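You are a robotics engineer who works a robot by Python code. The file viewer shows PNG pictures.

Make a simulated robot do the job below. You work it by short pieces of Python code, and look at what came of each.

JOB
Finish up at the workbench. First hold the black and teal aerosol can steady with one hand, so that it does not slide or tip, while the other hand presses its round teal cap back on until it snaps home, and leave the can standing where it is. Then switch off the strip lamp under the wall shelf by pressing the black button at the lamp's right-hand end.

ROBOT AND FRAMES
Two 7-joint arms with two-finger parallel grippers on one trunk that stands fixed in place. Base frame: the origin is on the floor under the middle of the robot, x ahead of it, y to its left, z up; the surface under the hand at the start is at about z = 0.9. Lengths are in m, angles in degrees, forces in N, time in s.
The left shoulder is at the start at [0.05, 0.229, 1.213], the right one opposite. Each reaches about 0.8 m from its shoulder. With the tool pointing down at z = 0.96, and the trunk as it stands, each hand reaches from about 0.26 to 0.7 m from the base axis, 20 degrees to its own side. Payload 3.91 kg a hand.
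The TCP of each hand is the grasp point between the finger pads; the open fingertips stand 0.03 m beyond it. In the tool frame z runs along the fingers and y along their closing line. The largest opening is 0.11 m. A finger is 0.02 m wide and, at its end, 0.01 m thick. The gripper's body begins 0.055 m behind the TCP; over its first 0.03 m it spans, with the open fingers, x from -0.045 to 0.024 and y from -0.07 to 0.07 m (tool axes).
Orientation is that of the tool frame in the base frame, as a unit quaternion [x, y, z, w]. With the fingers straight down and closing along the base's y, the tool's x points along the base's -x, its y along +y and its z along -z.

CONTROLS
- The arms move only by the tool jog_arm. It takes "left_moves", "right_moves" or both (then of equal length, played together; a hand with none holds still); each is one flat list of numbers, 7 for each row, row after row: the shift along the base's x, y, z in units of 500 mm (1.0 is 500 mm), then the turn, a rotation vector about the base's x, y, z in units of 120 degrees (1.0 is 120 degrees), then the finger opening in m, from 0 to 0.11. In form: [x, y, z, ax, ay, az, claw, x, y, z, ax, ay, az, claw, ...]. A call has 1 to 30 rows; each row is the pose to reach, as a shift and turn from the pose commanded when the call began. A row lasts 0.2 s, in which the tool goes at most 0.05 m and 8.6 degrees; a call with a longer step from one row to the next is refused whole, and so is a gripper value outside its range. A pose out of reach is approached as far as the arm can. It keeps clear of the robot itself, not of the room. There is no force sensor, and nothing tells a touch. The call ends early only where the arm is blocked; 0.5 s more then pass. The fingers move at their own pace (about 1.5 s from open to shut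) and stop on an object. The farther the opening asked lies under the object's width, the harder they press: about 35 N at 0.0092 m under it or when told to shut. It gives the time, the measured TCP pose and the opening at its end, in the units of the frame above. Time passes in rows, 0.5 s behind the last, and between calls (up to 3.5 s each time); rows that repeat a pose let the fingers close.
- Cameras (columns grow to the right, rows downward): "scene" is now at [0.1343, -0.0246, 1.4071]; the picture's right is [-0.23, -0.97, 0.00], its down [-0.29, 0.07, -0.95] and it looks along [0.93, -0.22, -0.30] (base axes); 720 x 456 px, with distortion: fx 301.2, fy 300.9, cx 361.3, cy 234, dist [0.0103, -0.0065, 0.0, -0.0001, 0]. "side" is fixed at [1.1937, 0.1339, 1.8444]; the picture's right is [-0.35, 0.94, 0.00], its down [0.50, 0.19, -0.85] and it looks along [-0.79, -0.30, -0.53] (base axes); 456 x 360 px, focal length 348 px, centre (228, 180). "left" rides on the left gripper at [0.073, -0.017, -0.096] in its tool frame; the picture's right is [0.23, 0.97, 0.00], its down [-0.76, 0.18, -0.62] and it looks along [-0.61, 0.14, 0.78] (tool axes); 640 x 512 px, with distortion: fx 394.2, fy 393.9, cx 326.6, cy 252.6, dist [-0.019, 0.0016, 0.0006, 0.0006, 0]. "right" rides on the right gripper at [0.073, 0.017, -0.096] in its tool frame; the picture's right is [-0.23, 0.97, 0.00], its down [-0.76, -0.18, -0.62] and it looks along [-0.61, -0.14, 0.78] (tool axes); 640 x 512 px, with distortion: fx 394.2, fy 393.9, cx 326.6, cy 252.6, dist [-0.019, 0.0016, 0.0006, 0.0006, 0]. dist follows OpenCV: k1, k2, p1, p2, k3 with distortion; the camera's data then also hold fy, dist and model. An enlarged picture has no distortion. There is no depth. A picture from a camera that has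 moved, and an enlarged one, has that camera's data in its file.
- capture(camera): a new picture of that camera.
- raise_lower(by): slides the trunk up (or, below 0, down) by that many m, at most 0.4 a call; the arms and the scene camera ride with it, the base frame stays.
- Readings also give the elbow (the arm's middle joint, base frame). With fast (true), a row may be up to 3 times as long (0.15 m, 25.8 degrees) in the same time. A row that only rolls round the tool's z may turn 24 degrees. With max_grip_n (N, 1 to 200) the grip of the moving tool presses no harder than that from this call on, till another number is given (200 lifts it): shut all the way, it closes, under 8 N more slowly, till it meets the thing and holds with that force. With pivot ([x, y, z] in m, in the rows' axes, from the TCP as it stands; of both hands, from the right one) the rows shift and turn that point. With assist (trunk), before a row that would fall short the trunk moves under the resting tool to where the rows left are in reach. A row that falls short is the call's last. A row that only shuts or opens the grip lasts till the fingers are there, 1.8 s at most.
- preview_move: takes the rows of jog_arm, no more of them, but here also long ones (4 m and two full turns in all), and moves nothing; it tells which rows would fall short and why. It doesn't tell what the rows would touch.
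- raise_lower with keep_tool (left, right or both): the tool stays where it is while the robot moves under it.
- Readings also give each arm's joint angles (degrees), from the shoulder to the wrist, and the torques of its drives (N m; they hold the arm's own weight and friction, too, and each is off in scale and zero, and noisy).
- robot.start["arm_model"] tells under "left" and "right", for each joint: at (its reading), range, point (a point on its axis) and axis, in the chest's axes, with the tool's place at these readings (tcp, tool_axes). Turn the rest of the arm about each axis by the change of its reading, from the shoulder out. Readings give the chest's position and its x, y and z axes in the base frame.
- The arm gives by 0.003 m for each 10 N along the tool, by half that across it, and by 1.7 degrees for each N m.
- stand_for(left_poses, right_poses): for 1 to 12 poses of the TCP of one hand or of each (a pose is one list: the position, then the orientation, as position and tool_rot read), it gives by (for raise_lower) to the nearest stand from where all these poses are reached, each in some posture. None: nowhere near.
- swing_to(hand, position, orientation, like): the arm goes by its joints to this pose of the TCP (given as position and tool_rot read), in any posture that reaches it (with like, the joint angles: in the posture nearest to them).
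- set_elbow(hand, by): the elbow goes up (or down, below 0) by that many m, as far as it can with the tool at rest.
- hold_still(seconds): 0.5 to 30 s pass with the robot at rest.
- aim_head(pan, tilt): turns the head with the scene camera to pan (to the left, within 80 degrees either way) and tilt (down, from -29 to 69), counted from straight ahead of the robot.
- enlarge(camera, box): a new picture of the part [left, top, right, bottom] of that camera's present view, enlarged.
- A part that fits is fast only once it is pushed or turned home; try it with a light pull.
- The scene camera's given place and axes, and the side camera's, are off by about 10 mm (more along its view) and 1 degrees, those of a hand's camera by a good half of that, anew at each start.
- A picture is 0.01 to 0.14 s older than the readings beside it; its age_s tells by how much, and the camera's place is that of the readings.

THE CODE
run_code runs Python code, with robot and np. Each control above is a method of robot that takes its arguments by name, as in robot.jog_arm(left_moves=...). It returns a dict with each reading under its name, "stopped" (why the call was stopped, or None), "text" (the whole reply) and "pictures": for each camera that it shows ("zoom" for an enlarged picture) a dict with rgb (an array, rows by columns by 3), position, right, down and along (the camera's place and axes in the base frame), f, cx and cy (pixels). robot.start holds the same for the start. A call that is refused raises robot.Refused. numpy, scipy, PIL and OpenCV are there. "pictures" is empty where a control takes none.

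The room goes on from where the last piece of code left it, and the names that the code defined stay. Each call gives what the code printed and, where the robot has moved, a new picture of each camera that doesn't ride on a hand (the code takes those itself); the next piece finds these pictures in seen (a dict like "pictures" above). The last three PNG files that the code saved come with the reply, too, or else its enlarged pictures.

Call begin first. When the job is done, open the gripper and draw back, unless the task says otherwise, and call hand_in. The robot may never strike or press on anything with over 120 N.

Request:
begin()

```text
The code runs in /workdir/runs/start0.
time_s: 0.0
left_position: [0.3854, 0.2299, 1.4529]
left_tool_rot: [-0.001, 1.0, 0.001, 0.001]
left_grip_width: 0.1097
left_joint angles: [166.4, 18.1, -145.6, 61.0, 154.9, -115.2, 20.7]
left_joint torques: [8.1, -2.11, 1.81, -4.86, 0.0, 0.0, -0.04]
left_elbow: [0.1341, 0.312, 1.4988]
right_position: [0.3865, -0.2296, 1.4523]
right_tool_rot: [0.0, 1.0, 0.0, 0.001]
right_grip_width: 0.11
right_joint angles: [166.3, 18.2, -145.4, 61.1, -25.1, 115.2, -159.2]
right_joint torques: [7.35, -2.09, 2.32, -4.05, -0.04, 0.08, -0.02]
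right_elbow: [0.1367, -0.3153, 1.4985]
trunk travel left (down, up): [-0.433, 0.07]
chest position: [0.0007, 0.0002, 1.2131]
chest axes: [[1.0, 0.0, 0.0], [0.0, 1.0, 0.0], [0.0, 0.0, 1.0]]
head pan, tilt: [-13.2, 17.4]
at 0 s; pictures: scene, side
```

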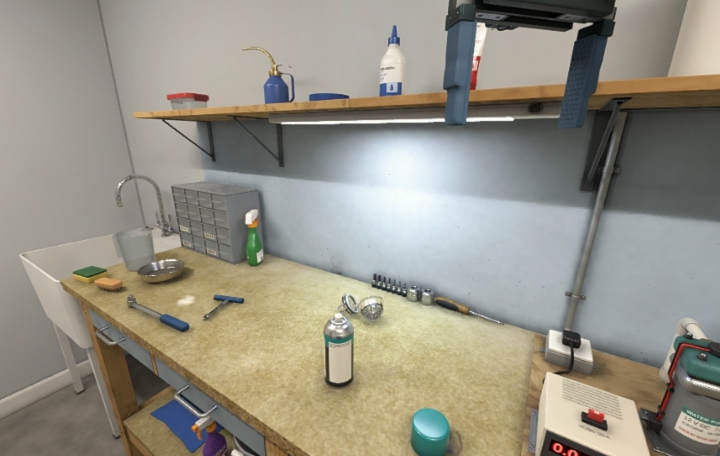

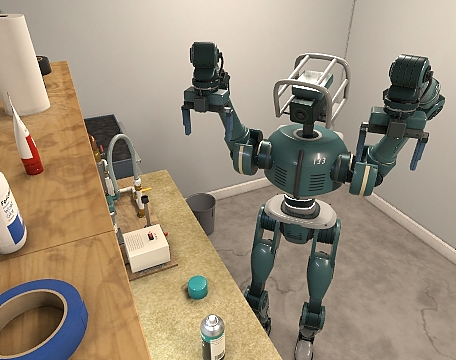

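```python
import json
print(robot.start.keys())
print(robot.start['arm_model'])
for k,v in robot.start['pictures'].items():
    print(k,{a:b for a,b in v.items() if a!='rgb'})
r=robot.enlarge(camera='scene',box=[290,290,490,456])
print({a:b for a,b in r['pictures']['zoom'].items() if a!='rgb'})
r=robot.enlarge(camera='scene',box=[460,70,640,170])
r=robot.enlarge(camera='side',box=[150,250,270,360])
```

```text
dict_keys(['stopped', 'text', 'time_s', 'left_position', 'left_tool_rot', 'left_grip_width', 'left_joint angles', 'left_joint torques', 'left_elbow', 'right_position', 'right_tool_rot', 'right_grip_width', 'right_joint angles', 'right_joint torques', 'right_elbow', 'trunk travel left (down, up)', 'chest position', 'chest axes', 'head pan, tilt', 'pictures', 'arm_model'])
{'left': {'at': [166.38, 18.11, -145.57, 61.05, 154.94, -115.17, 20.75], 'range': [[-66.0, 170.0], [-23.0, 147.0], [-147.0, 147.0], [2.0, 144.0], [-164.0, 164.0], [-115.0, 115.0], [-172.0, 172.0]], 'point': [[0.05, 0.1646, 0.0], [0.05, 0.229, 0.0], [0.0708, 0.2579, 0.0859], [0.1363, 0.3146, 0.2859], [0.2132, 0.2946, 0.3432], [0.3858, 0.2294, 0.4303], [0.3859, 0.2294, 0.3753]], 'axis': [[0.0, -1.0, 0.0], [-0.9719, 0.0, 0.2356], [-0.2239, -0.3109, -0.9237], [0.489, 0.784, -0.3824], [-0.8461, 0.3197, -0.4266], [-0.3531, -0.9356, -0.0008], [-0.0016, -0.0002, 1.0]], 'slides': [False, False, False, False, False, False, False], 'tcp': [0.3862, 0.2294, 0.2403], 'tool_axes': [[-1.0, -0.0013, -0.0016], [-0.0013, 1.0, 0.0002], [0.0016, 0.0002, -1.0]]}, 'right': {'at': [166.29, 18.17, -145.43, 61.07, -25.11, 115.16, -159.17], 'range': [[-66.0, 170.0], [-23.0, 147.0], [-147.0, 147.0], [2.0, 144.0], [-164.0, 164.0], [-115.0, 115.0], [-172.0, 172.0]], 'point': [[0.05, -0.1646, 0.0], [0.05, -0.229, 0.0], [0.0709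, -0.258, 0.0858], [0.1366, -0.3149, 0.2857], [0.2136, -0.2947, 0.343], [0.3862, -0.2293, 0.4299], [0.3862, -0.2292, 0.3749]], 'axis': [[0.0, -1.0, 0.0], [0.9715, 0.0, -0.237], [0.2252, -0.3118, 0.9231], [-0.4904, 0.7824, 0.3839], [0.8457, 0.321, 0.4262], [-0.3549, 0.9349, 0.0001], [0.0011, 0.0005, -1.0]], 'slides': [False, False, False, False, False, False, False], 'tcp': [0.3864, -0.2292, 0.2399], 'tool_axes': [[-1.0, 0.0007, -0.0011], [0.0007, 1.0, 0.0005], [0.0011, 0.0005, -1.0]]}}
scene {'position': array([ 0.1343, -0.0246,  1.4071]), 'right': array([-0.2277, -0.9737,  0.    ]), 'down': array([-0.2915,  0.0682, -0.9541]), 'along': array([ 0.9291, -0.2173, -0.2994]), 'f': 301.2, 'cx': 361.3, 'cy': 234.0, 'fy': 300.9, 'dist': array([ 0.0103, -0.0065,  0.    , -0.0001,  0.    ]), 'model': 'radial', 'age_s': 0.101}
right {'position': array([ 0.3127, -0.2133,  1.5481]), 'right': array([0.2271, 0.9739, 0.0011]), 'down': array([ 0.761 , -0.1781,  0.6237]), 'along': array([ 0.6076, -0.1408, -0.7816]), 'f': 394.2, 'cx': 326.6, 'cy': 252.6, 'fy': 393.9, 'dist': array([-0.019 ,  0.0016,  0.0006,  0.0006,  0.    ]), 'model': 'radial', 'age_s': 0.125}
left {'position': array([0.3135, 0.2125, 1.5501]), 'right': array([-0.2282,  0.9737, -0.0015]), 'down': array([0.7605, 0.1792, 0.6242]), 'along': array([ 0.6079,  0.1413, -0.7813]), 'f': 394.2, 'cx': 326.6, 'cy': 252.6, 'fy': 393.9, 'dist': array([-0.019 ,  0.0016,  0.0006,  0.0006,  0.    ]), 'model': 'radial', 'age_s': 0.129}
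side {'position': array([1.1937, 0.1339, 1.8444]), 'right': array([-0.3489,  0.9372,  0.    ]), 'down': array([ 0.4988,  0.1857, -0.8466]), 'along': array([-0.7934, -0.2954, -0.5322]), 'f': 347.5, 'cx': 228.0, 'cy': 180.0, 'age_s': 0.115}
{'position': array([ 0.1343, -0.0246,  1.4071]), 'right': array([-0.2277, -0.9737,  0.    ]), 'down': array([-0.2915,  0.0682, -0.9541]), 'along': array([ 0.9291, -0.2173, -0.2994]), 'f': 830.7, 'cx': 281.0, 'cy': -154.4, 'age_s': 0.101}
at 0 s; pictures: 002_zoom.png, 003_zoom.png, 004_zoom.png
```

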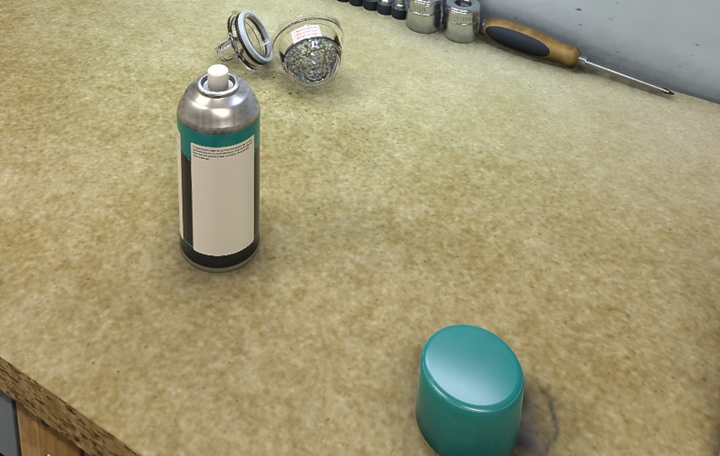

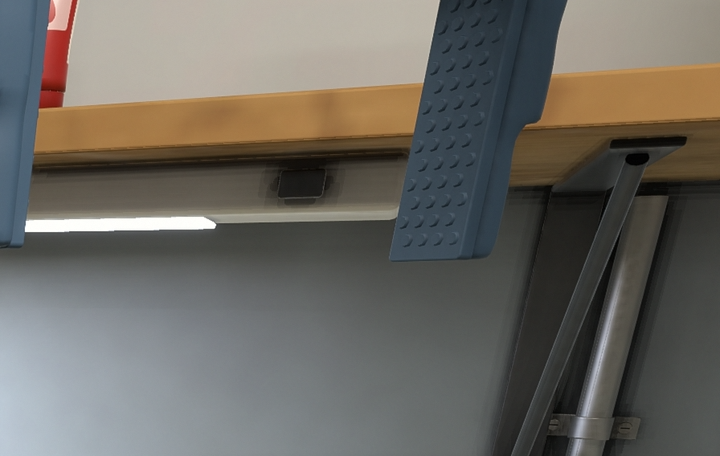

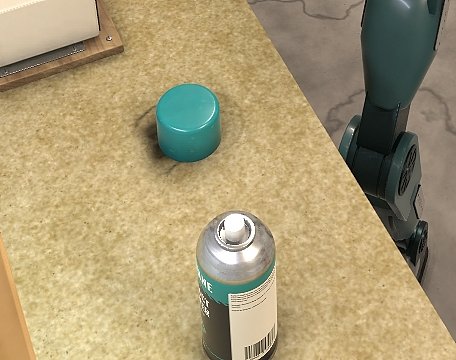

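```python
import cv2
from PIL import Image
from scipy.spatial.transform import Rotation as Rot
np.set_printoptions(precision=4,suppress=True)
def ray(p,u,v):
    fy=p.get('fy',p['f'])
    if 'dist' in p:
        K=np.array([[p['f'],0,p['cx']],[0,fy,p['cy']],[0,0,1]])
        x,y=cv2.undistortPoints(np.array([[[u,v]]],float),K,np.array(p['dist']))[0,0]
    else:
        x,y=(u-p['cx'])/p['f'],(v-p['cy'])/fy
    d=np.array(p['along'])+x*np.array(p['right'])+y*np.array(p['down'])
    return np.array(p['position']),d/np.linalg.norm(d)
def onz(p,u,v,z):
    o,d=ray(p,u,v); return o+d*(z-o[2])/d[2]
def tri(rs):
    A=np.zeros((3,3));b=np.zeros(3)
    for o,d in rs:
        M=np.eye(3)-np.outer(d,d);A+=M;b+=M@o
    x=np.linalg.solve(A,b)
    return x,[float(np.linalg.norm(np.cross(x-o,d))) for o,d in rs]
def proj(p,X):
    X=np.atleast_2d(X)-np.array(p['position'])
    c=np.stack([X@np.array(p['right']),X@np.array(p['down']),X@np.array(p['along'])],1)
    K=np.array([[p['f'],0,p['cx']],[0,p.get('fy',p['f']),p['cy']],[0,0,1]])
    uv,_=cv2.projectPoints(c,np.zeros(3),np.zeros(3),K,np.array(p.get('dist',np.zeros(5)),float))
    return uv[:,0]
def save(p,n): Image.fromarray(np.asarray(p['rgb']).astype(np.uint8)).save(n)
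def cap_(c,n=None):
    p=robot.capture(camera=c)['pictures'][c]
    if n: save(p,n)
    return p
def zoom(c,box,n=None):
    p=robot.enlarge(camera=c,box=[int(b) for b in box])['pictures']['zoom']
    if n: save(p,n)
    return p
S0=robot.start['pictures']
L0=cap_('left','l.png');R0=cap_('right','r.png')
z1=zoom('scene',[290,290,490,456]);z2=zoom('side',[150,250,270,360])
print('nozzle',tri([ray(z1,218,69),ray(z2,234,220)]))
print('cap top',tri([ray(z1,471,366),ray(z2,187,107)]))
```

```text
nozzle (array([ 0.6712, -0.1036,  1.0637]), [0.0017268029061822613, 0.0017268029061822154])
cap top (array([ 0.4903, -0.2318,  0.9485]), [0.003716986916118834, 0.00371698691611871])
at 0 s; pictures: l.png, r.png
```

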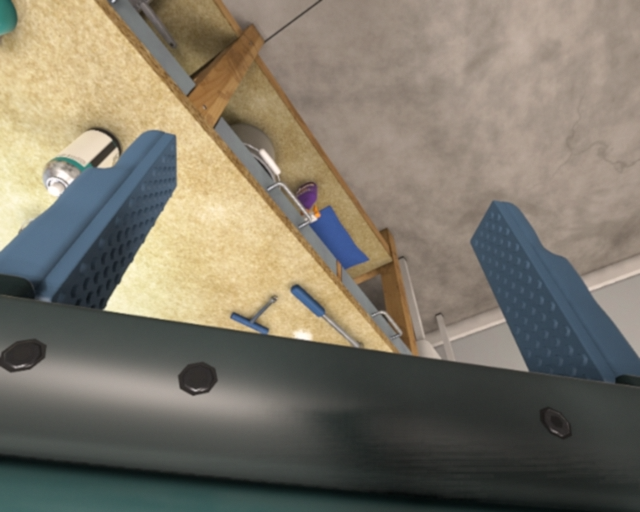

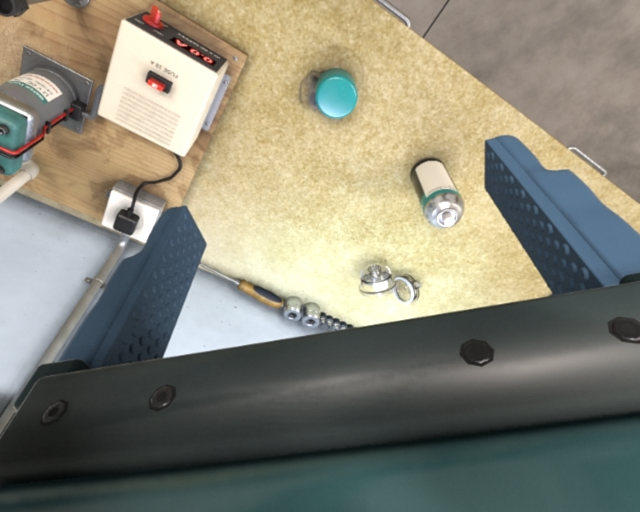

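```python
z3=zoom('right',[290,50,490,240],'a.png')
z4=zoom('left',[20,110,140,210],'b.png')
z5=zoom('scene',[290,290,390,400],'c.png')
for z in (z3,z4,z5): print(z['rgb'].shape)
```

```text
(512, 640, 3)
(512, 640, 3)
(456, 720, 3)
at 0 s; pictures: a.png, b.png, c.png
```

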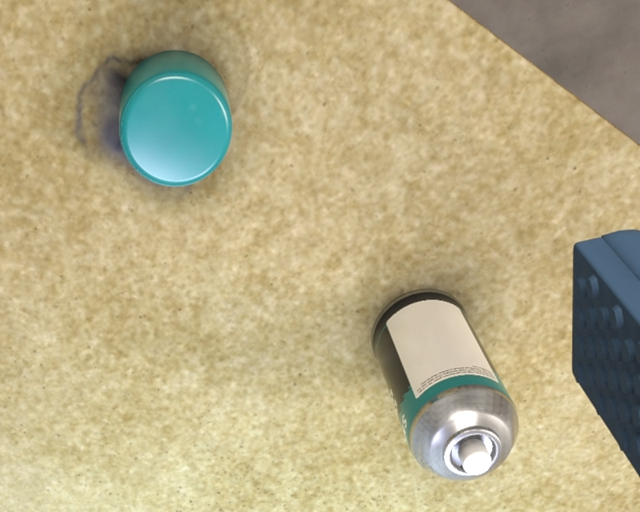

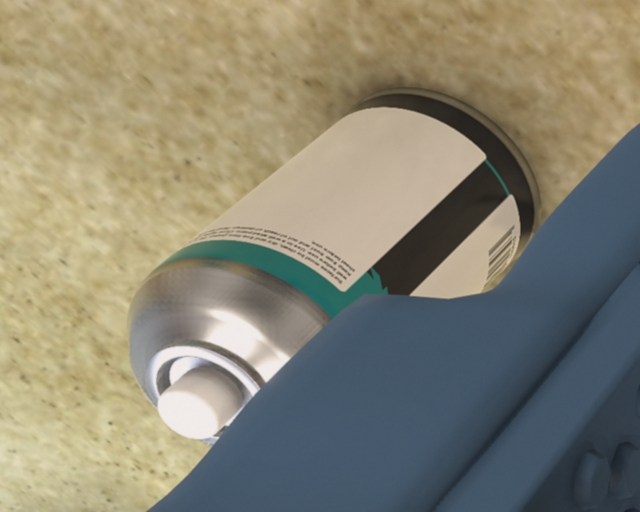

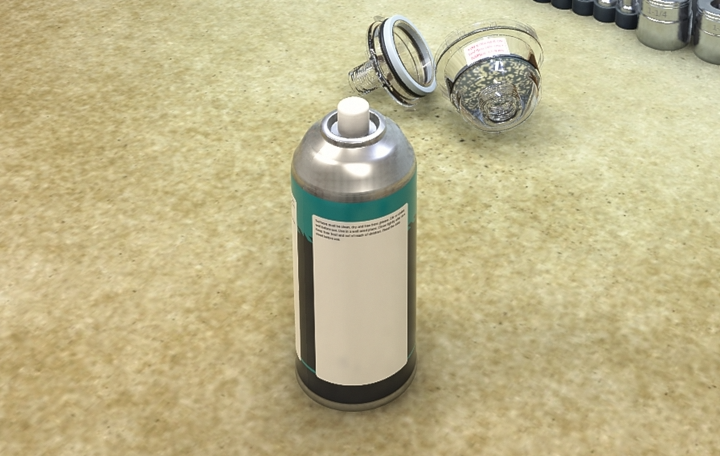

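```python
rs=[ray(z3,477,462),ray(z4,187,414),ray(z5,353,105),ray(z2,234,220)]
print('nozzle all',tri(rs)); print('hands',tri(rs[:2]))
rs2=[ray(z3,175,129),ray(z1,471,366),ray(z2,187,107)]
print('cap',tri(rs2))
for z in (0.93,0.94,0.95,0.96): print(z,onz(z3,175,129,z), np.linalg.norm(onz(z3,119,129,z)-onz(z3,232,129,z)))
# can diameter
for u,v in ((295,370),(417,370),(356,411)): print(onz(z5,u,v,0.9))
print(np.linalg.norm(onz(z3,411,432,1.03)-onz(z3,518,418,1.03)))
# bench front edge
for u,v in ((60,281),(150,353),(290,452)): print('edge',onz(S0['scene'],u,v,0.9))
for u,v in ((380,3),(470,73),(630,195)): print('edgeR',onz(R0,u,v,0.9))
for u,v in ((265,256),(400,297),(520,329)): print('wall',onz(S0['scene'],u,v,0.9))
```

```text
nozzle all (array([ 0.6727, -0.1053,  1.0622]), [0.004876085655997107, 0.0018310608063227074, 0.0033393280041563987, 0.0023199216959929074])
hands (array([ 0.6791, -0.1084,  1.0545]), [0.0005664886372353349, 0.000566488637235161])
cap (array([ 0.4921, -0.235 ,  0.9478]), [0.005991058041311909, 0.006406496531971233, 0.002749618267011345])
0.93 [ 0.5    -0.2413  0.93  ] 0.0645667422399718
0.94 [ 0.4969 -0.2409  0.94  ] 0.06352214197723162
0.95 [ 0.4939 -0.2404  0.95  ] 0.062477541714491415
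0.96 [ 0.4909 -0.24    0.96  ] 0.06143294145175126
[ 0.6802 -0.0682  0.9   ]
[ 0.6653 -0.1316  0.9   ]
[ 0.6453 -0.0955  0.9   ]
0.06080245312804332
edge [1.3919 0.8398 0.9   ]
edge [0.8653 0.3433 0.9   ]
edge [0.5307 0.007  0.9   ]
edgeR [ 0.3962 -0.1552  0.9   ]
edgeR [ 0.5199 -0.0328  0.9   ]
edgeR [0.8111 0.2638 0.9   ]
wall [1.4815 0.1109 0.9   ]
wall [ 0.9867 -0.358   0.9   ]
wall [ 0.7411 -0.6227  0.9   ]
at 0 s; pictures: none, as the robot has not moved
```

```python
AM=robot.start['arm_model']
def fk(h,q,chest=np.array([0.0007,0.0002,1.2131]),pts=False):
    m=AM[h];R=np.eye(3);t=np.zeros(3);P=[]
    for i in range(7):
        a=np.array(m['axis'][i]);a=a/np.linalg.norm(a);p=np.array(m['point'][i])
        P.append(R@p+t+chest)
        Ri=Rot.from_rotvec(a*np.radians(q[i]-m['at'][i])).as_matrix()
        t=R@(p-Ri@p)+t;R=R@Ri
    pos=R@np.array(m['tcp'])+t+chest
    Rt=R@np.array(m['tool_axes']).T
    return (pos,Rt,np.array(P)) if pts else (pos,Rt)
from scipy.optimize import least_squares
def ik(h,pos,Rt,q0,chest=np.array([0.0007,0.0002,1.2131]),w=1e-4):
    rg=np.array(AM[h]['range']);q0=np.clip(q0,rg[:,0]+1,rg[:,1]-1)
    def f(q):
        p,R=fk(h,q,chest)
        return np.r_[(p-pos)*10,Rot.from_matrix(R@Rt.T).as_rotvec(),w*(q-q0)]
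    s=least_squares(f,q0,bounds=(rg[:,0],rg[:,1]))
    return s.x,np.linalg.norm(s.fun[:6])
def toolR(yaw,pitch,camup=True):
    # z along heading yaw, pitched down by pitch
    y,p=np.radians([yaw,pitch])
    z=np.array([np.cos(y)*np.cos(p),np.sin(y)*np.cos(p),-np.sin(p)])
    x=np.array([np.cos(y)*np.sin(p),np.sin(y)*np.sin(p),np.cos(p)])
    if not camup: x=-x
    return np.stack([x,np.cross(z,x),z],1)
print(toolR(0,90,False))
sd=S0['side'];sc=S0['scene']
# shelf front edge: plane intersections
def plane(p,a,b):
    o,d1=ray(p,*a);_,d2=ray(p,*b);n=np.cross(d1,d2);n/=np.linalg.norm(n);return n,n@o
n1,c1=plane(sc,(134,112),(715,76));n2,c2=plane(sd,(67,61),(152,358))
d=np.cross(n1,n2);d/=np.linalg.norm(d)
p0=np.linalg.solve(np.array([n1,n2,d]),[c1,c2,d@np.array([0.7,-0.3,1.45])])
print(p0,d)
r=robot.aim_head(pan=-30,tilt=15)
```

```text
[[-1. -0.  0.]
 [-0.  1.  0.]
 [-0.  0. -1.]]
[ 0.7204 -0.3211  1.493 ] [-0.705  -0.7091 -0.0138]
at 1 s; pictures: scene, side
```

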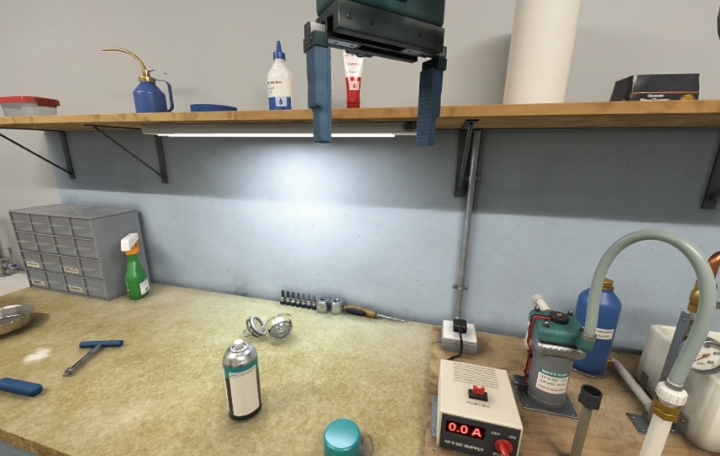

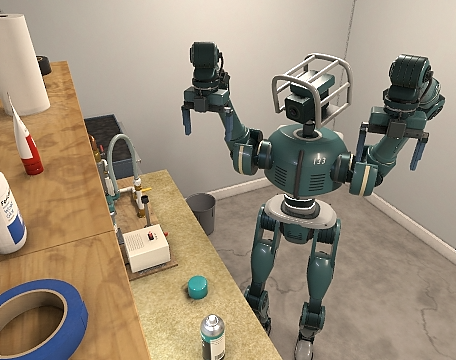

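```python
rng=np.random.default_rng(0)
def sols(h,pos,Rt,n=30,chest=np.array([0.0007,0.0002,1.2131])):
    rg=np.array(AM[h]['range']);out=[]
    for i in range(n):
        q0=rng.uniform(rg[:,0],rg[:,1])
        q,e=ik(h,pos,Rt,q0,chest)
        if e<2e-3:
            m=np.min(np.minimum(q-rg[:,0],rg[:,1]-q));P=fk(h,q,chest,True)[2]
            out.append((m,q,P[3]))
    out.sort(key=lambda a:-a[0]);return out
can=np.array([0.675,-0.106,0.97])
for yaw in (-45,-60):
  for up in (True,False):
    print('left',yaw,up)
    for m,q,e in sols('left',can,toolR(yaw,15,up),20)[:4]: print(round(m),q.round(0),e)
for pos in ([0.495,-0.24,0.94],[0.675,-0.106,1.05],[0.675,-0.106,1.15]):
    print('right',pos)
    for m,q,e in sols('right',np.array(pos),toolR(0,90,False),20)[:4]: print(round(m),q.round(0),e)
print(robot.preview_move(right_moves=[0.2,-0.02,-0.6,0,0,0,0.11, 0.22,-0.02,-1.02,0,0,0,0.11, 0.22,-0.02,-0.6,0,0,0,0.11, 0.58,0.25,-0.6,0,0,0,0.11,0.58,0.25,-0.84,0,0,0,0.11])['text'])
```

```text
left -45 True
26 [  67.    3.  -87.   50.    9.   -4. -116.] [0.3379 0.2279 1.0948]
25 [  59.    2.  -69.   50. -121.    9.   -5.] [0.3211 0.2198 1.0605]
25 [  59.    2.  -69.   50. -122.    9.   -5.] [0.3211 0.2198 1.0604]
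18 [  50.   -5.  -43.   50. -122.   20.  -30.] [0.2946 0.1897 1.0248]
left -45 False
26 [ 66.   3. -85.  50.  24.  -4.  46.] [0.3358 0.2276 1.0898]
26 [ 66.   3. -84.  50.  29.  -4.  40.] [0.3349 0.2273 1.0877]
26 [ 62.   3. -76.  50.  51.  -7.  10.] [0.328  0.2244 1.0731]
23 [  76.    2. -107.   50.  -57.   -8.  149.] [0.3506 0.2229 1.1324]
left -60 True
23 [ 69.   0. -88.  35. -15.  22. -95.] [0.3411 0.2093 1.1046]
23 [ 67.  -0. -79.  35. -30.  23. -88.] [0.3369 0.2081 1.0941]
23 [  74.   -0. -103.   35.   12.   22. -108.] [0.3474 0.2073 1.1238]
22 [ 65.  -1. -74.  35. 141. -25.  96.] [0.3338 0.2064 1.0872]
left -60 False
23 [ 69.   0. -88.  35. -15.  22.  85.] [0.3411 0.2092 1.1045]
23 [ 71.  -0. -94.  35.  -5.  22.  80.] [0.3438 0.2091 1.1121]
23 [ 68.  -0. -83.  35. -23.  23.  89.] [0.3389 0.2088 1.0988]
22 [ 65.  -1. -74.  35. -39.  25.  95.] [0.3339 0.2063 1.0874]
right [0.495, -0.24, 0.94]
39 [  91.   45. -106.   92.  -90.   74. -133.] [ 0.2819 -0.4363  1.2103]
27 [ 72.  46. -79.  92.  77. -88.  45.] [ 0.2696 -0.4385  1.145 ]
27 [ 100.   43. -120.   92.  -83.   67. -134.] [ 0.2888 -0.4257  1.2457]
0 [  41.   28.  -30.   92.   45. -115.   30.] [ 0.2472 -0.3668  1.016 ]
right [0.675, -0.106, 1.05]
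right [0.675, -0.106, 1.15]
right hand would fall short: row 4, 5 (row 4: the arm is stretched; short by 0.046 m and 0.0 degrees; no clear posture reaches the last pose from here; it does with the tool turned by [21.0, -21.0, 0.0] degrees about the base axes; with assist the robot looks for a place from which the rows are in reach)
at 1 s; pictures: scene, side
```

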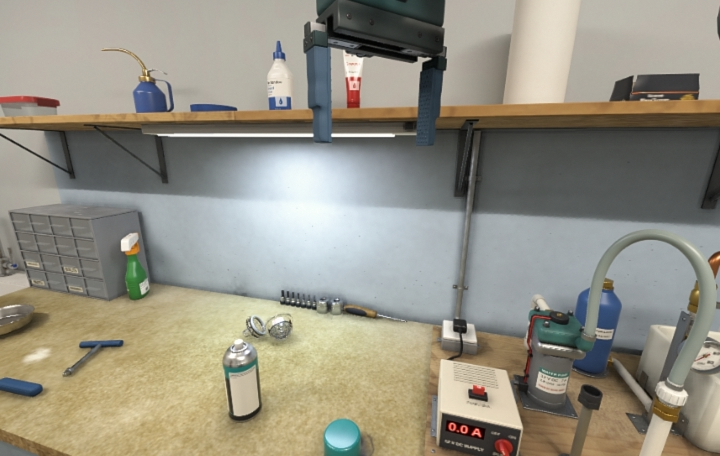

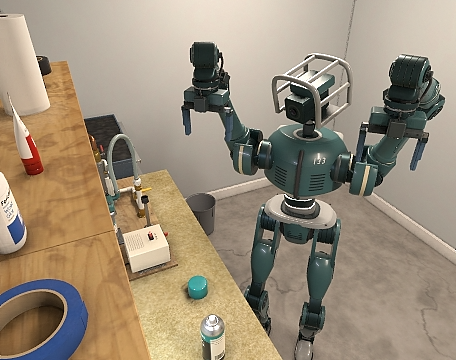

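```python
r=robot.aim_head(pan=-55,tilt=30)
sc2=cap_('scene','a.png')
zs=zoom('side',[90,110,210,290],'b.png')
zg=zoom('side',[350,40,456,180],'c.png')
```

```text
at 2 s; pictures: scene, side, a.png, b.png, c.png
```

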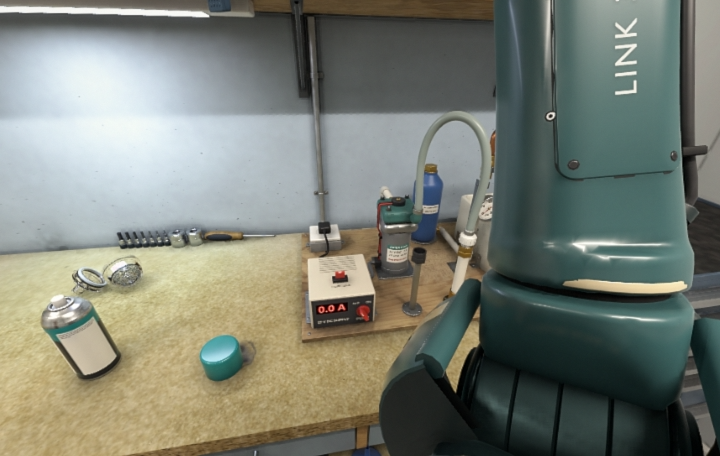

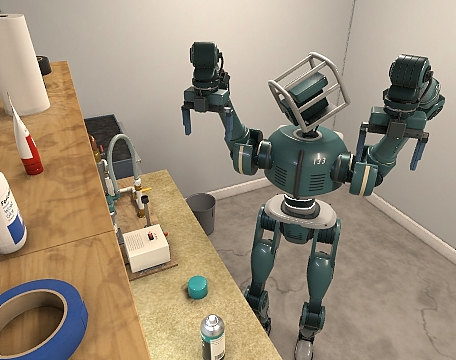

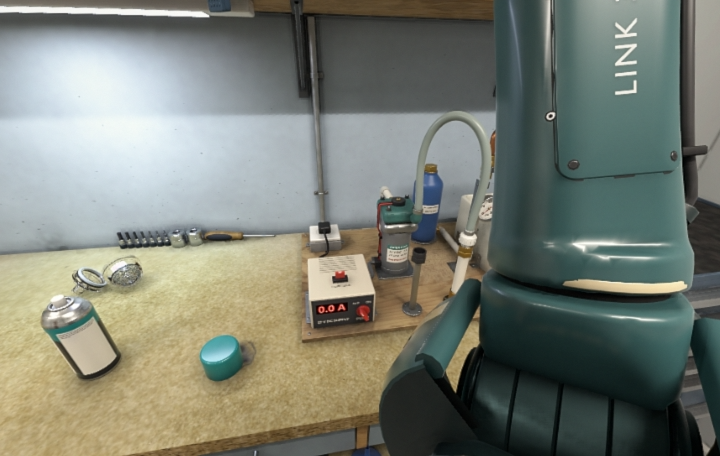

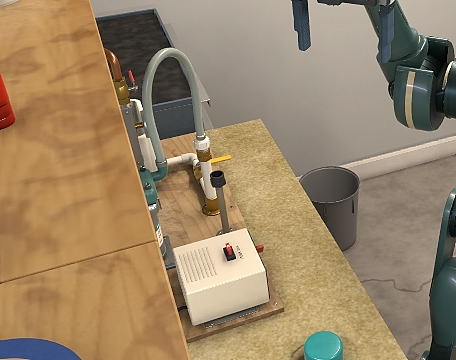

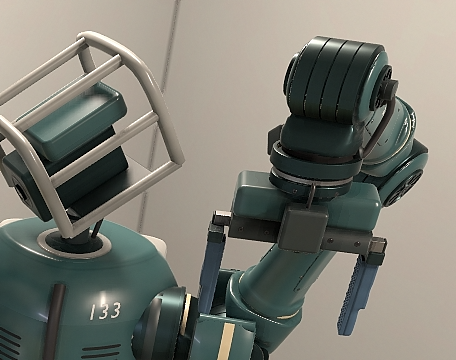

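```python
print('hose top',tri([ray(sc2,457,115),ray(zs,168,52)]))
print('union',tri([ray(sc2,466,238),ray(zs,203,144)]))
print('post',tri([ray(sc2,419,251),ray(zs,217,175)]))
print('psu sw',tri([ray(sc2,340,274),ray(zs,229,249)]))
print('psu corner',tri([ray(sc2,309,300),ray(zs,265,271)]))
def Q(R): return Rot.from_matrix(R).as_quat().tolist()
state={}
def upd(r):
    for k,v in r.items():
        if k not in('pictures',): state[k]=v
    return r
upd(robot.hold_still(seconds=0.5))
def pose(h): return np.array(state[h+'_position']),Rot.from_quat(state[h+'_tool_rot']).as_matrix()
CMD={h:[*pose(h),0.11] for h in('left','right')}
def rows_to(h,pos,R=None,g=None,step=0.03,ang=6,n=None):
    p0,R0,g0=CMD[h]
    R=R0 if R is None else R; g=g0 if g is None else g
    dp=np.array(pos)-p0; rv=Rot.from_matrix(R@R0.T).as_rotvec()
    if n is None: n=int(max(1,np.ceil(np.linalg.norm(dp)/step),np.ceil(np.degrees(np.linalg.norm(rv))/ang)))
    rows=[]
    for i in range(1,n+1):
        s=i/n; rows+=[*(dp*s/0.5),*(np.degrees(rv)*s/120),g]
    return [float(x) for x in rows],n,R,g
def show(h):
    p,R=pose(h)
    print(h,'pos',p,'z',R[:,2],'y',R[:,1],'grip',state[h+'_grip_width'],'\n  q',state[h+'_joint angles'],'elbow',state[h+'_elbow'],'\n  tau',state[h+'_joint torques'],'chest',state['chest position'])
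def move(h,pos,R=None,g=None,step=0.03,ang=6,n=None,quiet=False,**kw):
    rows,n,R,g=rows_to(h,pos,R,g,step,ang,n)
    assert n<=30,n
    r=upd(robot.jog_arm(**{h+'_moves':rows},**kw))
    CMD[h]=[np.array(pos,float),R,g]
    if r['stopped'] or 'short' in r['text']:
        print('!!',r['text']); CMD[h][:2]=pose(h)
    if not quiet: show(h)
    return r
def prev(h,pos,R=None):
    rows,n,R,g=rows_to(h,pos,R,None,0.04,8)
    print(robot.preview_move(**{h+'_moves':rows})['text'])
RR=toolR(15,60,False)
prev('right',[0.44,-0.255,1.10],RR)
for pos in ([0.44,-0.255,1.10],[0.49,-0.24,0.94],[0.67,-0.106,1.06],[0.67,-0.106,1.14]):
    print('right',pos)
    for m,q,e in sols('right',np.array(pos),RR,20)[:3]: print(round(m),q.round(0),e)
```

```text
hose top (array([ 0.2649, -0.6238,  1.3095]), [0.006606520817457555, 0.006606520817457296])
union (array([ 0.2107, -0.6211,  1.0855]), [0.004334032824652222, 0.004334032824652088])
post (array([ 0.2755, -0.5499,  1.0691]), [0.0044644157460465616, 0.004464415746046422])
psu sw (array([ 0.3998, -0.457 ,  1.0146]), [0.0018122744813480216, 0.0018122744813481063])
psu corner (array([ 0.412 , -0.379 ,  0.9978]), [0.001878396869184615, 0.0018783968691846698])
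every row is in reach
right [0.44, -0.255, 1.1]
17 [ 79.  70. -67. 127.  75. -80.  42.] [ 0.1723 -0.5143  1.1981]
17 [ 127.   69. -121.  127.   82.  -63.   45.] [ 0.1582 -0.512   1.2819]
17 [ 129.   68. -124.  127.  -98.   62. -135.] [ 0.1576 -0.511   1.2868]
right [0.49, -0.24, 0.94]
30 [ 70.  61. -87. 114.  54. -58.  46.] [ 0.2077 -0.4911  1.1577]
30 [ 60.  60. -74. 114.  52. -63.  43.] [ 0.1999 -0.489   1.1323]
30 [ 41.  55. -51. 114.  48. -72.  35.] [ 0.1845 -0.4745  1.0781]
right [0.67, -0.106, 1.06]
33 [ 104.   19. -114.   65.   94.  -52.   33.] [ 0.3434 -0.3111  1.2768]
25 [ 103.   19. -113.   65.  -86.   53. -147.] [ 0.3436 -0.3118  1.2749]
24 [  90.   21.  -88.   65. -106.   66. -148.] [ 0.3469 -0.3224  1.2146]
right [0.67, -0.106, 1.14]
43 [102.  20. -94.  62.  86. -69.  29.] [ 0.3428 -0.3153  1.2738]
42 [ 106.   19. -101.   62.   92.  -65.   29.] [ 0.3397 -0.3131  1.2898]
22 [ 77.  10. -41.  62.  42. -93.  17.] [ 0.354  -0.2686  1.1592]
at 3 s; pictures: scene, side
```

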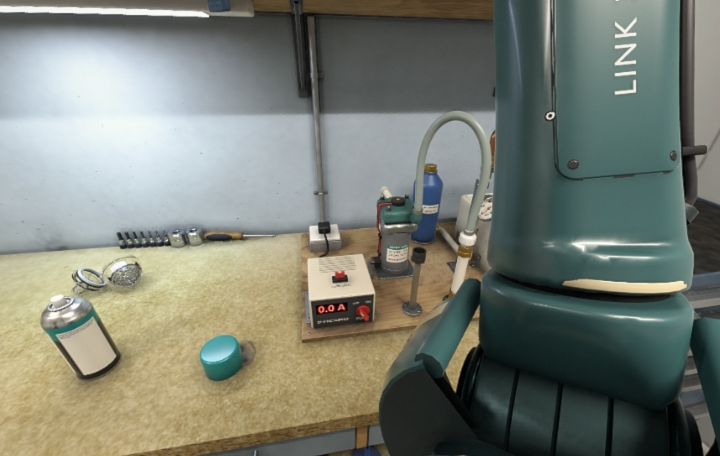

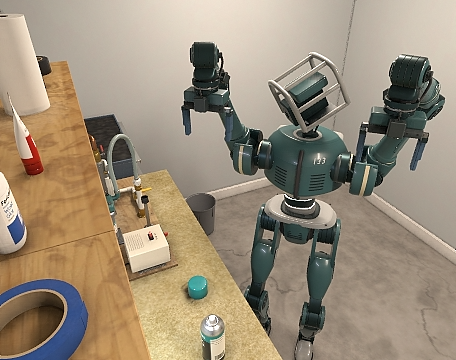

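```python
robot.aim_head(pan=-15,tilt=35)
RR=toolR(5,62,False)
move('right',[0.52,-0.22,1.30],toolR(3,75,False))
move('right',[0.53,-0.22,1.18],RR)
Ra=cap_('right','a.png')
```

```text
right pos [ 0.5217 -0.2202  1.3012] z [ 0.2536  0.0186 -0.9671] y [-0.0531  0.9986  0.0052] grip 0.11 
  q [141.8, 32.6, -122.3, 77.1, -57.3, 87.4, -147.8] elbow [0.2276, -0.3808, 1.4178] 
  tau [11.55, -3.02, 4.97, -2.87, -0.14, -0.16, 0.05] chest [0.0005, 0.0004, 1.2126]
right pos [ 0.5292 -0.2189  1.1817] z [ 0.4683  0.0417 -0.8826] y [-0.0868  0.9962  0.001 ] grip 0.11 
  q [135.5, 44.0, -125.4, 102.4, -80.1, 63.3, -132.4] elbow [0.2215, -0.433, 1.3709] 
  tau [10.95, -3.65, 6.2, -2.74, -0.25, -0.14, -0.06] chest [0.0006, 0.0002, 1.2132]
at 8 s; pictures: scene, side, a.png
```

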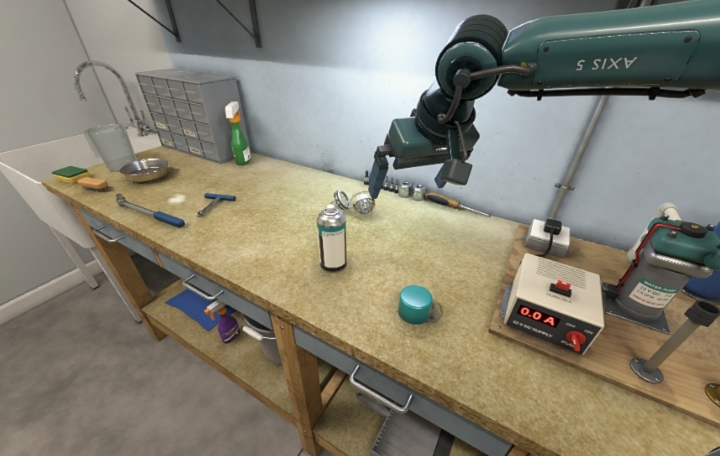

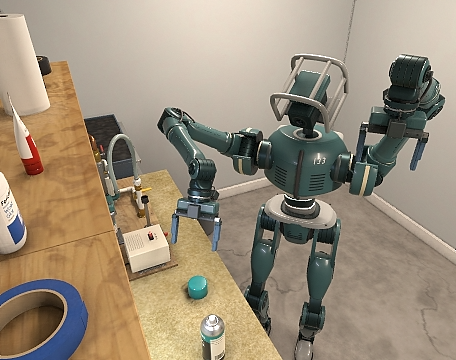

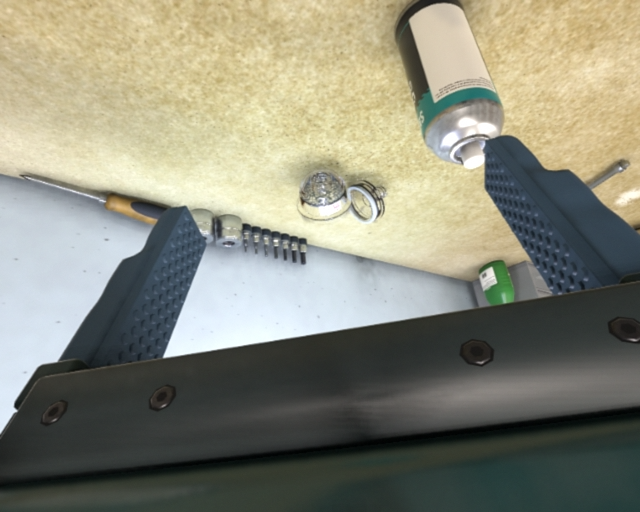

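```python
print(tri([ray(Ra,473,161),ray(z3,477,462),ray(z4,187,414)]))
for yaw in (-50,-55,-60):
    RL=toolR(yaw,10,True);d=RL[:,2]
    q=np.array([69,0,-88,35,-15,22,-95.]);g=np.array([0.677,-0.107,0.96])
    print(yaw)
    for p in (g,g-0.05*d,g-0.1*d,g-0.13*d+[0,0,0.03],g-0.16*d+[0,0,0.08],np.array([0.57,0.13,1.13])):
        q,e=ik('left',p,RL,q);P=fk('left',q,pts=True)[2];print(p,q.round(0),round(e,4),P[3],P[5])
```

```text
(array([ 0.6798, -0.1093,  1.0555]), [0.002785092663065862, 0.0009466382689664168, 0.0019424812341578847])
-50
[ 0.677 -0.107  0.96 ] [  61.    0.  -75.   42.  -17.   10. -105.] 0.0 [0.3243 0.212  1.067 ] [0.5567 0.0363 0.9931]
[ 0.6453 -0.0693  0.9687] [  60.   14.  -79.   63.  -15.    1. -102.] 0.0 [0.3181 0.2828 1.0643] [0.5251 0.074  1.0018]
[ 0.6137 -0.0316  0.9774] [  41.   16.  -49.   77. -112.   19.  -29.] 0.0005 [0.2588 0.2989 0.9932] [0.4935 0.1118 1.0104]
[ 0.5947 -0.0089  1.0126] [  38.   20.  -44.   88. -121.   25.  -20.] 0.0 [0.245  0.32   0.9883] [0.4744 0.1344 1.0457]
[0.5757 0.0137 1.0678] [  38.   23.  -39.   99. -125.   34.  -11.] 0.0 [0.2422 0.3407 0.9953] [0.4554 0.157  1.1009]
[0.57 0.13 1.13] [  39.   38.  -27.  105. -103.   41.  -20.] 0.0 [0.2201 0.4135 1.0291] [0.4497 0.2733 1.1631]
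-55
[ 0.677 -0.107  0.96 ] [  63.   -1.  -77.   36.  -14.   18. -106.] 0.0 [0.3286 0.2054 1.0764] [0.5697 0.0463 0.9931]
[ 0.6488 -0.0667  0.9687] [  62.   13.  -81.   58.  -14.   10. -103.] 0.0 [0.323  0.2805 1.0726] [0.5414 0.0866 1.0018]
[ 0.6205 -0.0263  0.9774] [  61.   24.  -82.   73.  -13.    6. -102.] 0.0 [0.3082 0.3366 1.0764] [0.5132 0.1269 1.0104]
[ 0.6036 -0.0021  1.0126] [ 67.  31. -86.  83. -10.   2. -99.] 0.0 [0.3037 0.374  1.1057] [0.4962 0.1511 1.0457]
[0.5866 0.0221 1.0678] [ 77.  39. -93.  94.  -6.  -1. -95.] 0.0 [0.2979 0.4085 1.1562] [0.4793 0.1753 1.1009]
[0.57 0.13 1.13] [  91.   57. -100.  101.   -5.   10.  -88.] 0.0 [0.2382 0.4769 1.2126] [0.4627 0.2833 1.1631]
-60
[ 0.677 -0.107  0.96 ] [  65.   -4.  -79.   27.  -12.   28. -107.] 0.0 [0.3316 0.1901 1.0862] [0.5834 0.055  0.9931]
[ 0.6524 -0.0644  0.9687] [  64.   12.  -82.   52.  -12.   19. -103.] 0.0 [0.3281 0.2736 1.0805] [0.5588 0.0977 1.0018]
[ 0.6278 -0.0217  0.9774] [  63.   23.  -83.   67.  -12.   15. -102.] 0.0 [0.3143 0.3314 1.0843] [0.5342 0.1403 1.0104]
[0.613  0.0039 1.0126] [ 68.  31. -86.  77. -11.  12. -98.] 0.0 [0.3084 0.3697 1.1111] [0.5194 0.1659 1.0457]
[0.5982 0.0295 1.0678] [ 78.  38. -92.  87.  -9.  10. -92.] 0.0 [0.3007 0.405  1.1573] [0.5047 0.1915 1.1009]
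[0.57 0.13 1.13] [ 88.  56. -97.  97. -10.  18. -85.] 0.0 [0.2413 0.4744 1.2053] [0.4764 0.292  1.1631]
at 8 s; pictures: none, as the robot has not moved
```

```python
RL=toolR(-55,10,True)
r=upd(robot.swing_to(hand='left',position=[0.56,0.14,1.16],orientation=Q(RL),like=[88,56,-97,101,-8,12,-86]))
print(r['text'])
CMD['left']=[*pose('left'),0.11]
La=cap_('left','a.png')
```

```text
time_s: 12.2
left_position: [0.559, 0.1392, 1.1592]
left_tool_rot: [0.679, -0.352, 0.571, 0.298]
left_grip_width: 0.1097
left_joint angles: [96.9, 59.3, -103.3, 103.9, -9.1, 10.7, -80.7]
left_joint torques: [12.59, -0.71, 6.77, -0.07, 0.25, -0.25, -0.04]
left_elbow: [0.2241, 0.4868, 1.2335]
right_position: [0.5293, -0.2186, 1.1819]
right_tool_rot: [-0.042, 0.969, 0.012, 0.241]
right_grip_width: 0.11
right_joint angles: [135.3, 44.0, -125.6, 102.6, -80.4, 62.9, -132.1]
right_joint torques: [11.04, -3.14, 5.97, -2.71, -0.32, -0.16, 0.01]
right_elbow: [0.2213, -0.4352, 1.3777]
trunk travel left (down, up): [-0.433, 0.07]
chest position: [-0.0006, -0.0003, 1.2161]
chest axes: [[1.0, 0.0, 0.0001], [0.0, 1.0, -0.0001], [-0.0001, 0.0001, 1.0]]
head pan, tilt: [-14.9, 35.1]
at 12 s; pictures: scene, side, a.png
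```

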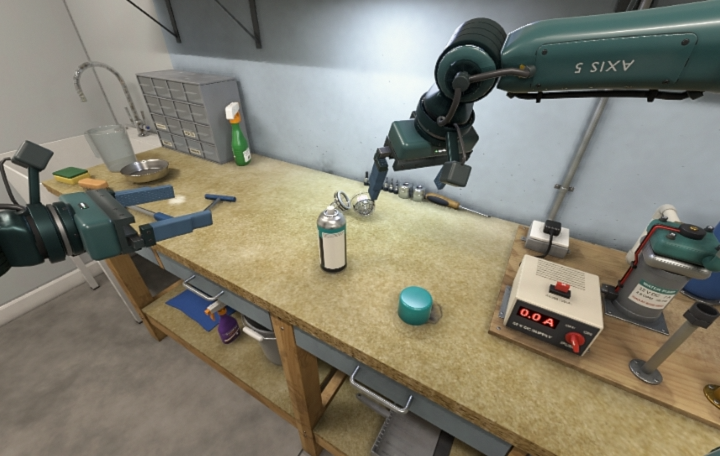

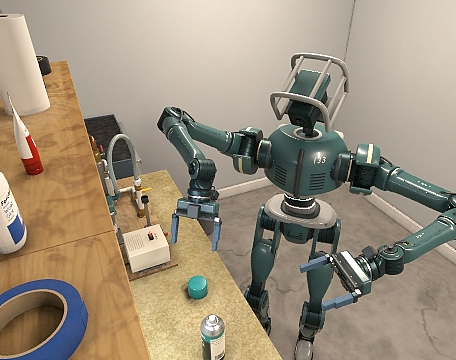

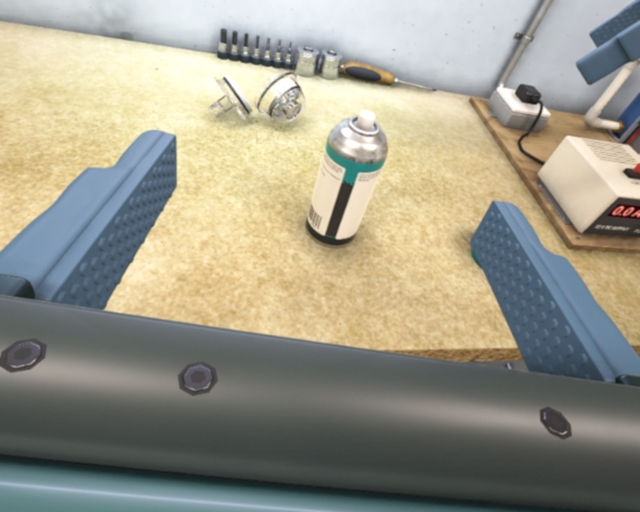

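```python
def tipcorners(h,g=None):
    p,R=pose(h);g=state[h+'_grip_width'] if g is None else g
    return np.array([p+R@np.array([x,y*g/2,0.03]) for y in(-1,1) for x in(0.01,-0.01)])
print(proj(La,tipcorners('left')))
Ra=cap_('right')
print(proj(Ra,tipcorners('right')))
zl=zoom('left',[270,100,430,260],'a.png')
zr=zoom('right',[360,0,560,180],'b.png')
```

```text
[[176.0743 143.9997]
 [176.1926 194.4277]
 [476.2784 207.612 ]
 [453.7995 248.5132]]
[[180.6353 204.545 ]
 [203.1229 246.0333]
 [486.8984 139.8765]
 [486.0013 191.4732]]
at 12 s; pictures: a.png, b.png
```

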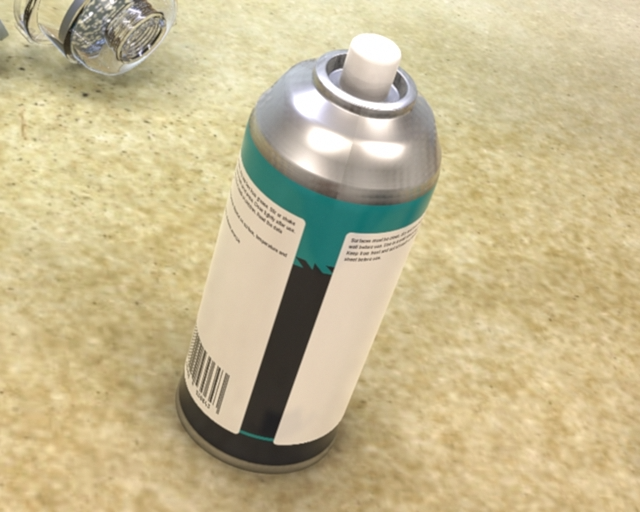

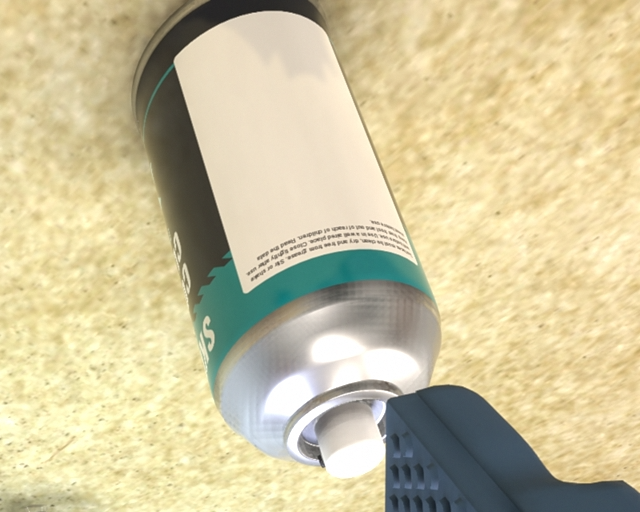

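```python
V={'left':[],'right':[]}
def view(h,n=None):
    upd(robot.hold_still(seconds=0.5))
    p=cap_(h,n);V[h].append((pose(h),p));return p
def rz(a): return Rot.from_euler('z',a,degrees=True).as_matrix()
view('left');view('right')
for pos,R in (([0.62,0.14,1.14],toolR(-70,10)),([0.60,0.09,1.12],toolR(-55,5)@rz(22)),([0.56,0.06,1.12],toolR(-38,15)),([0.58,0.06,1.14],toolR(-55,28)@rz(-20)),([0.585,0.025,1.08],RL)):
    move('left',pos,R,quiet=True);view('left')
show('left')
save(V['left'][-1][1],'a.png')
for pos,R in (([0.52,-0.25,1.16],toolR(20,78,False)),([0.50,-0.22,1.13],toolR(-15,85,False)),([0.52,-0.24,1.12],toolR(5,70,False)@rz(25)),([0.48,-0.24,1.09],toolR(5,80,False))):
    move('right',pos,R,quiet=True);view('right');print(state['right_elbow'])
save(V['right'][-1][1],'b.png')
```

```text
left pos [0.5857 0.0272 1.079 ] z [ 0.5673 -0.8048 -0.1745] y [-0.8177 -0.5756 -0.0031] grip 0.1097 
  q [78.6, 39.9, -93.1, 94.6, 17.2, -0.9, -116.9] elbow [0.2964, 0.4107, 1.1692] 
  tau [14.39, 0.1, 6.92, 0.74, -0.02, 0.42, 0.0] chest [0.0003, 0.0015, 1.2164]
[0.2401, -0.4415, 1.3444]
[0.2601, -0.4113, 1.36]
[0.2334, -0.4451, 1.3361]
[0.2388, -0.4511, 1.3246]
at 30 s; pictures: scene, side, a.png, b.png
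```

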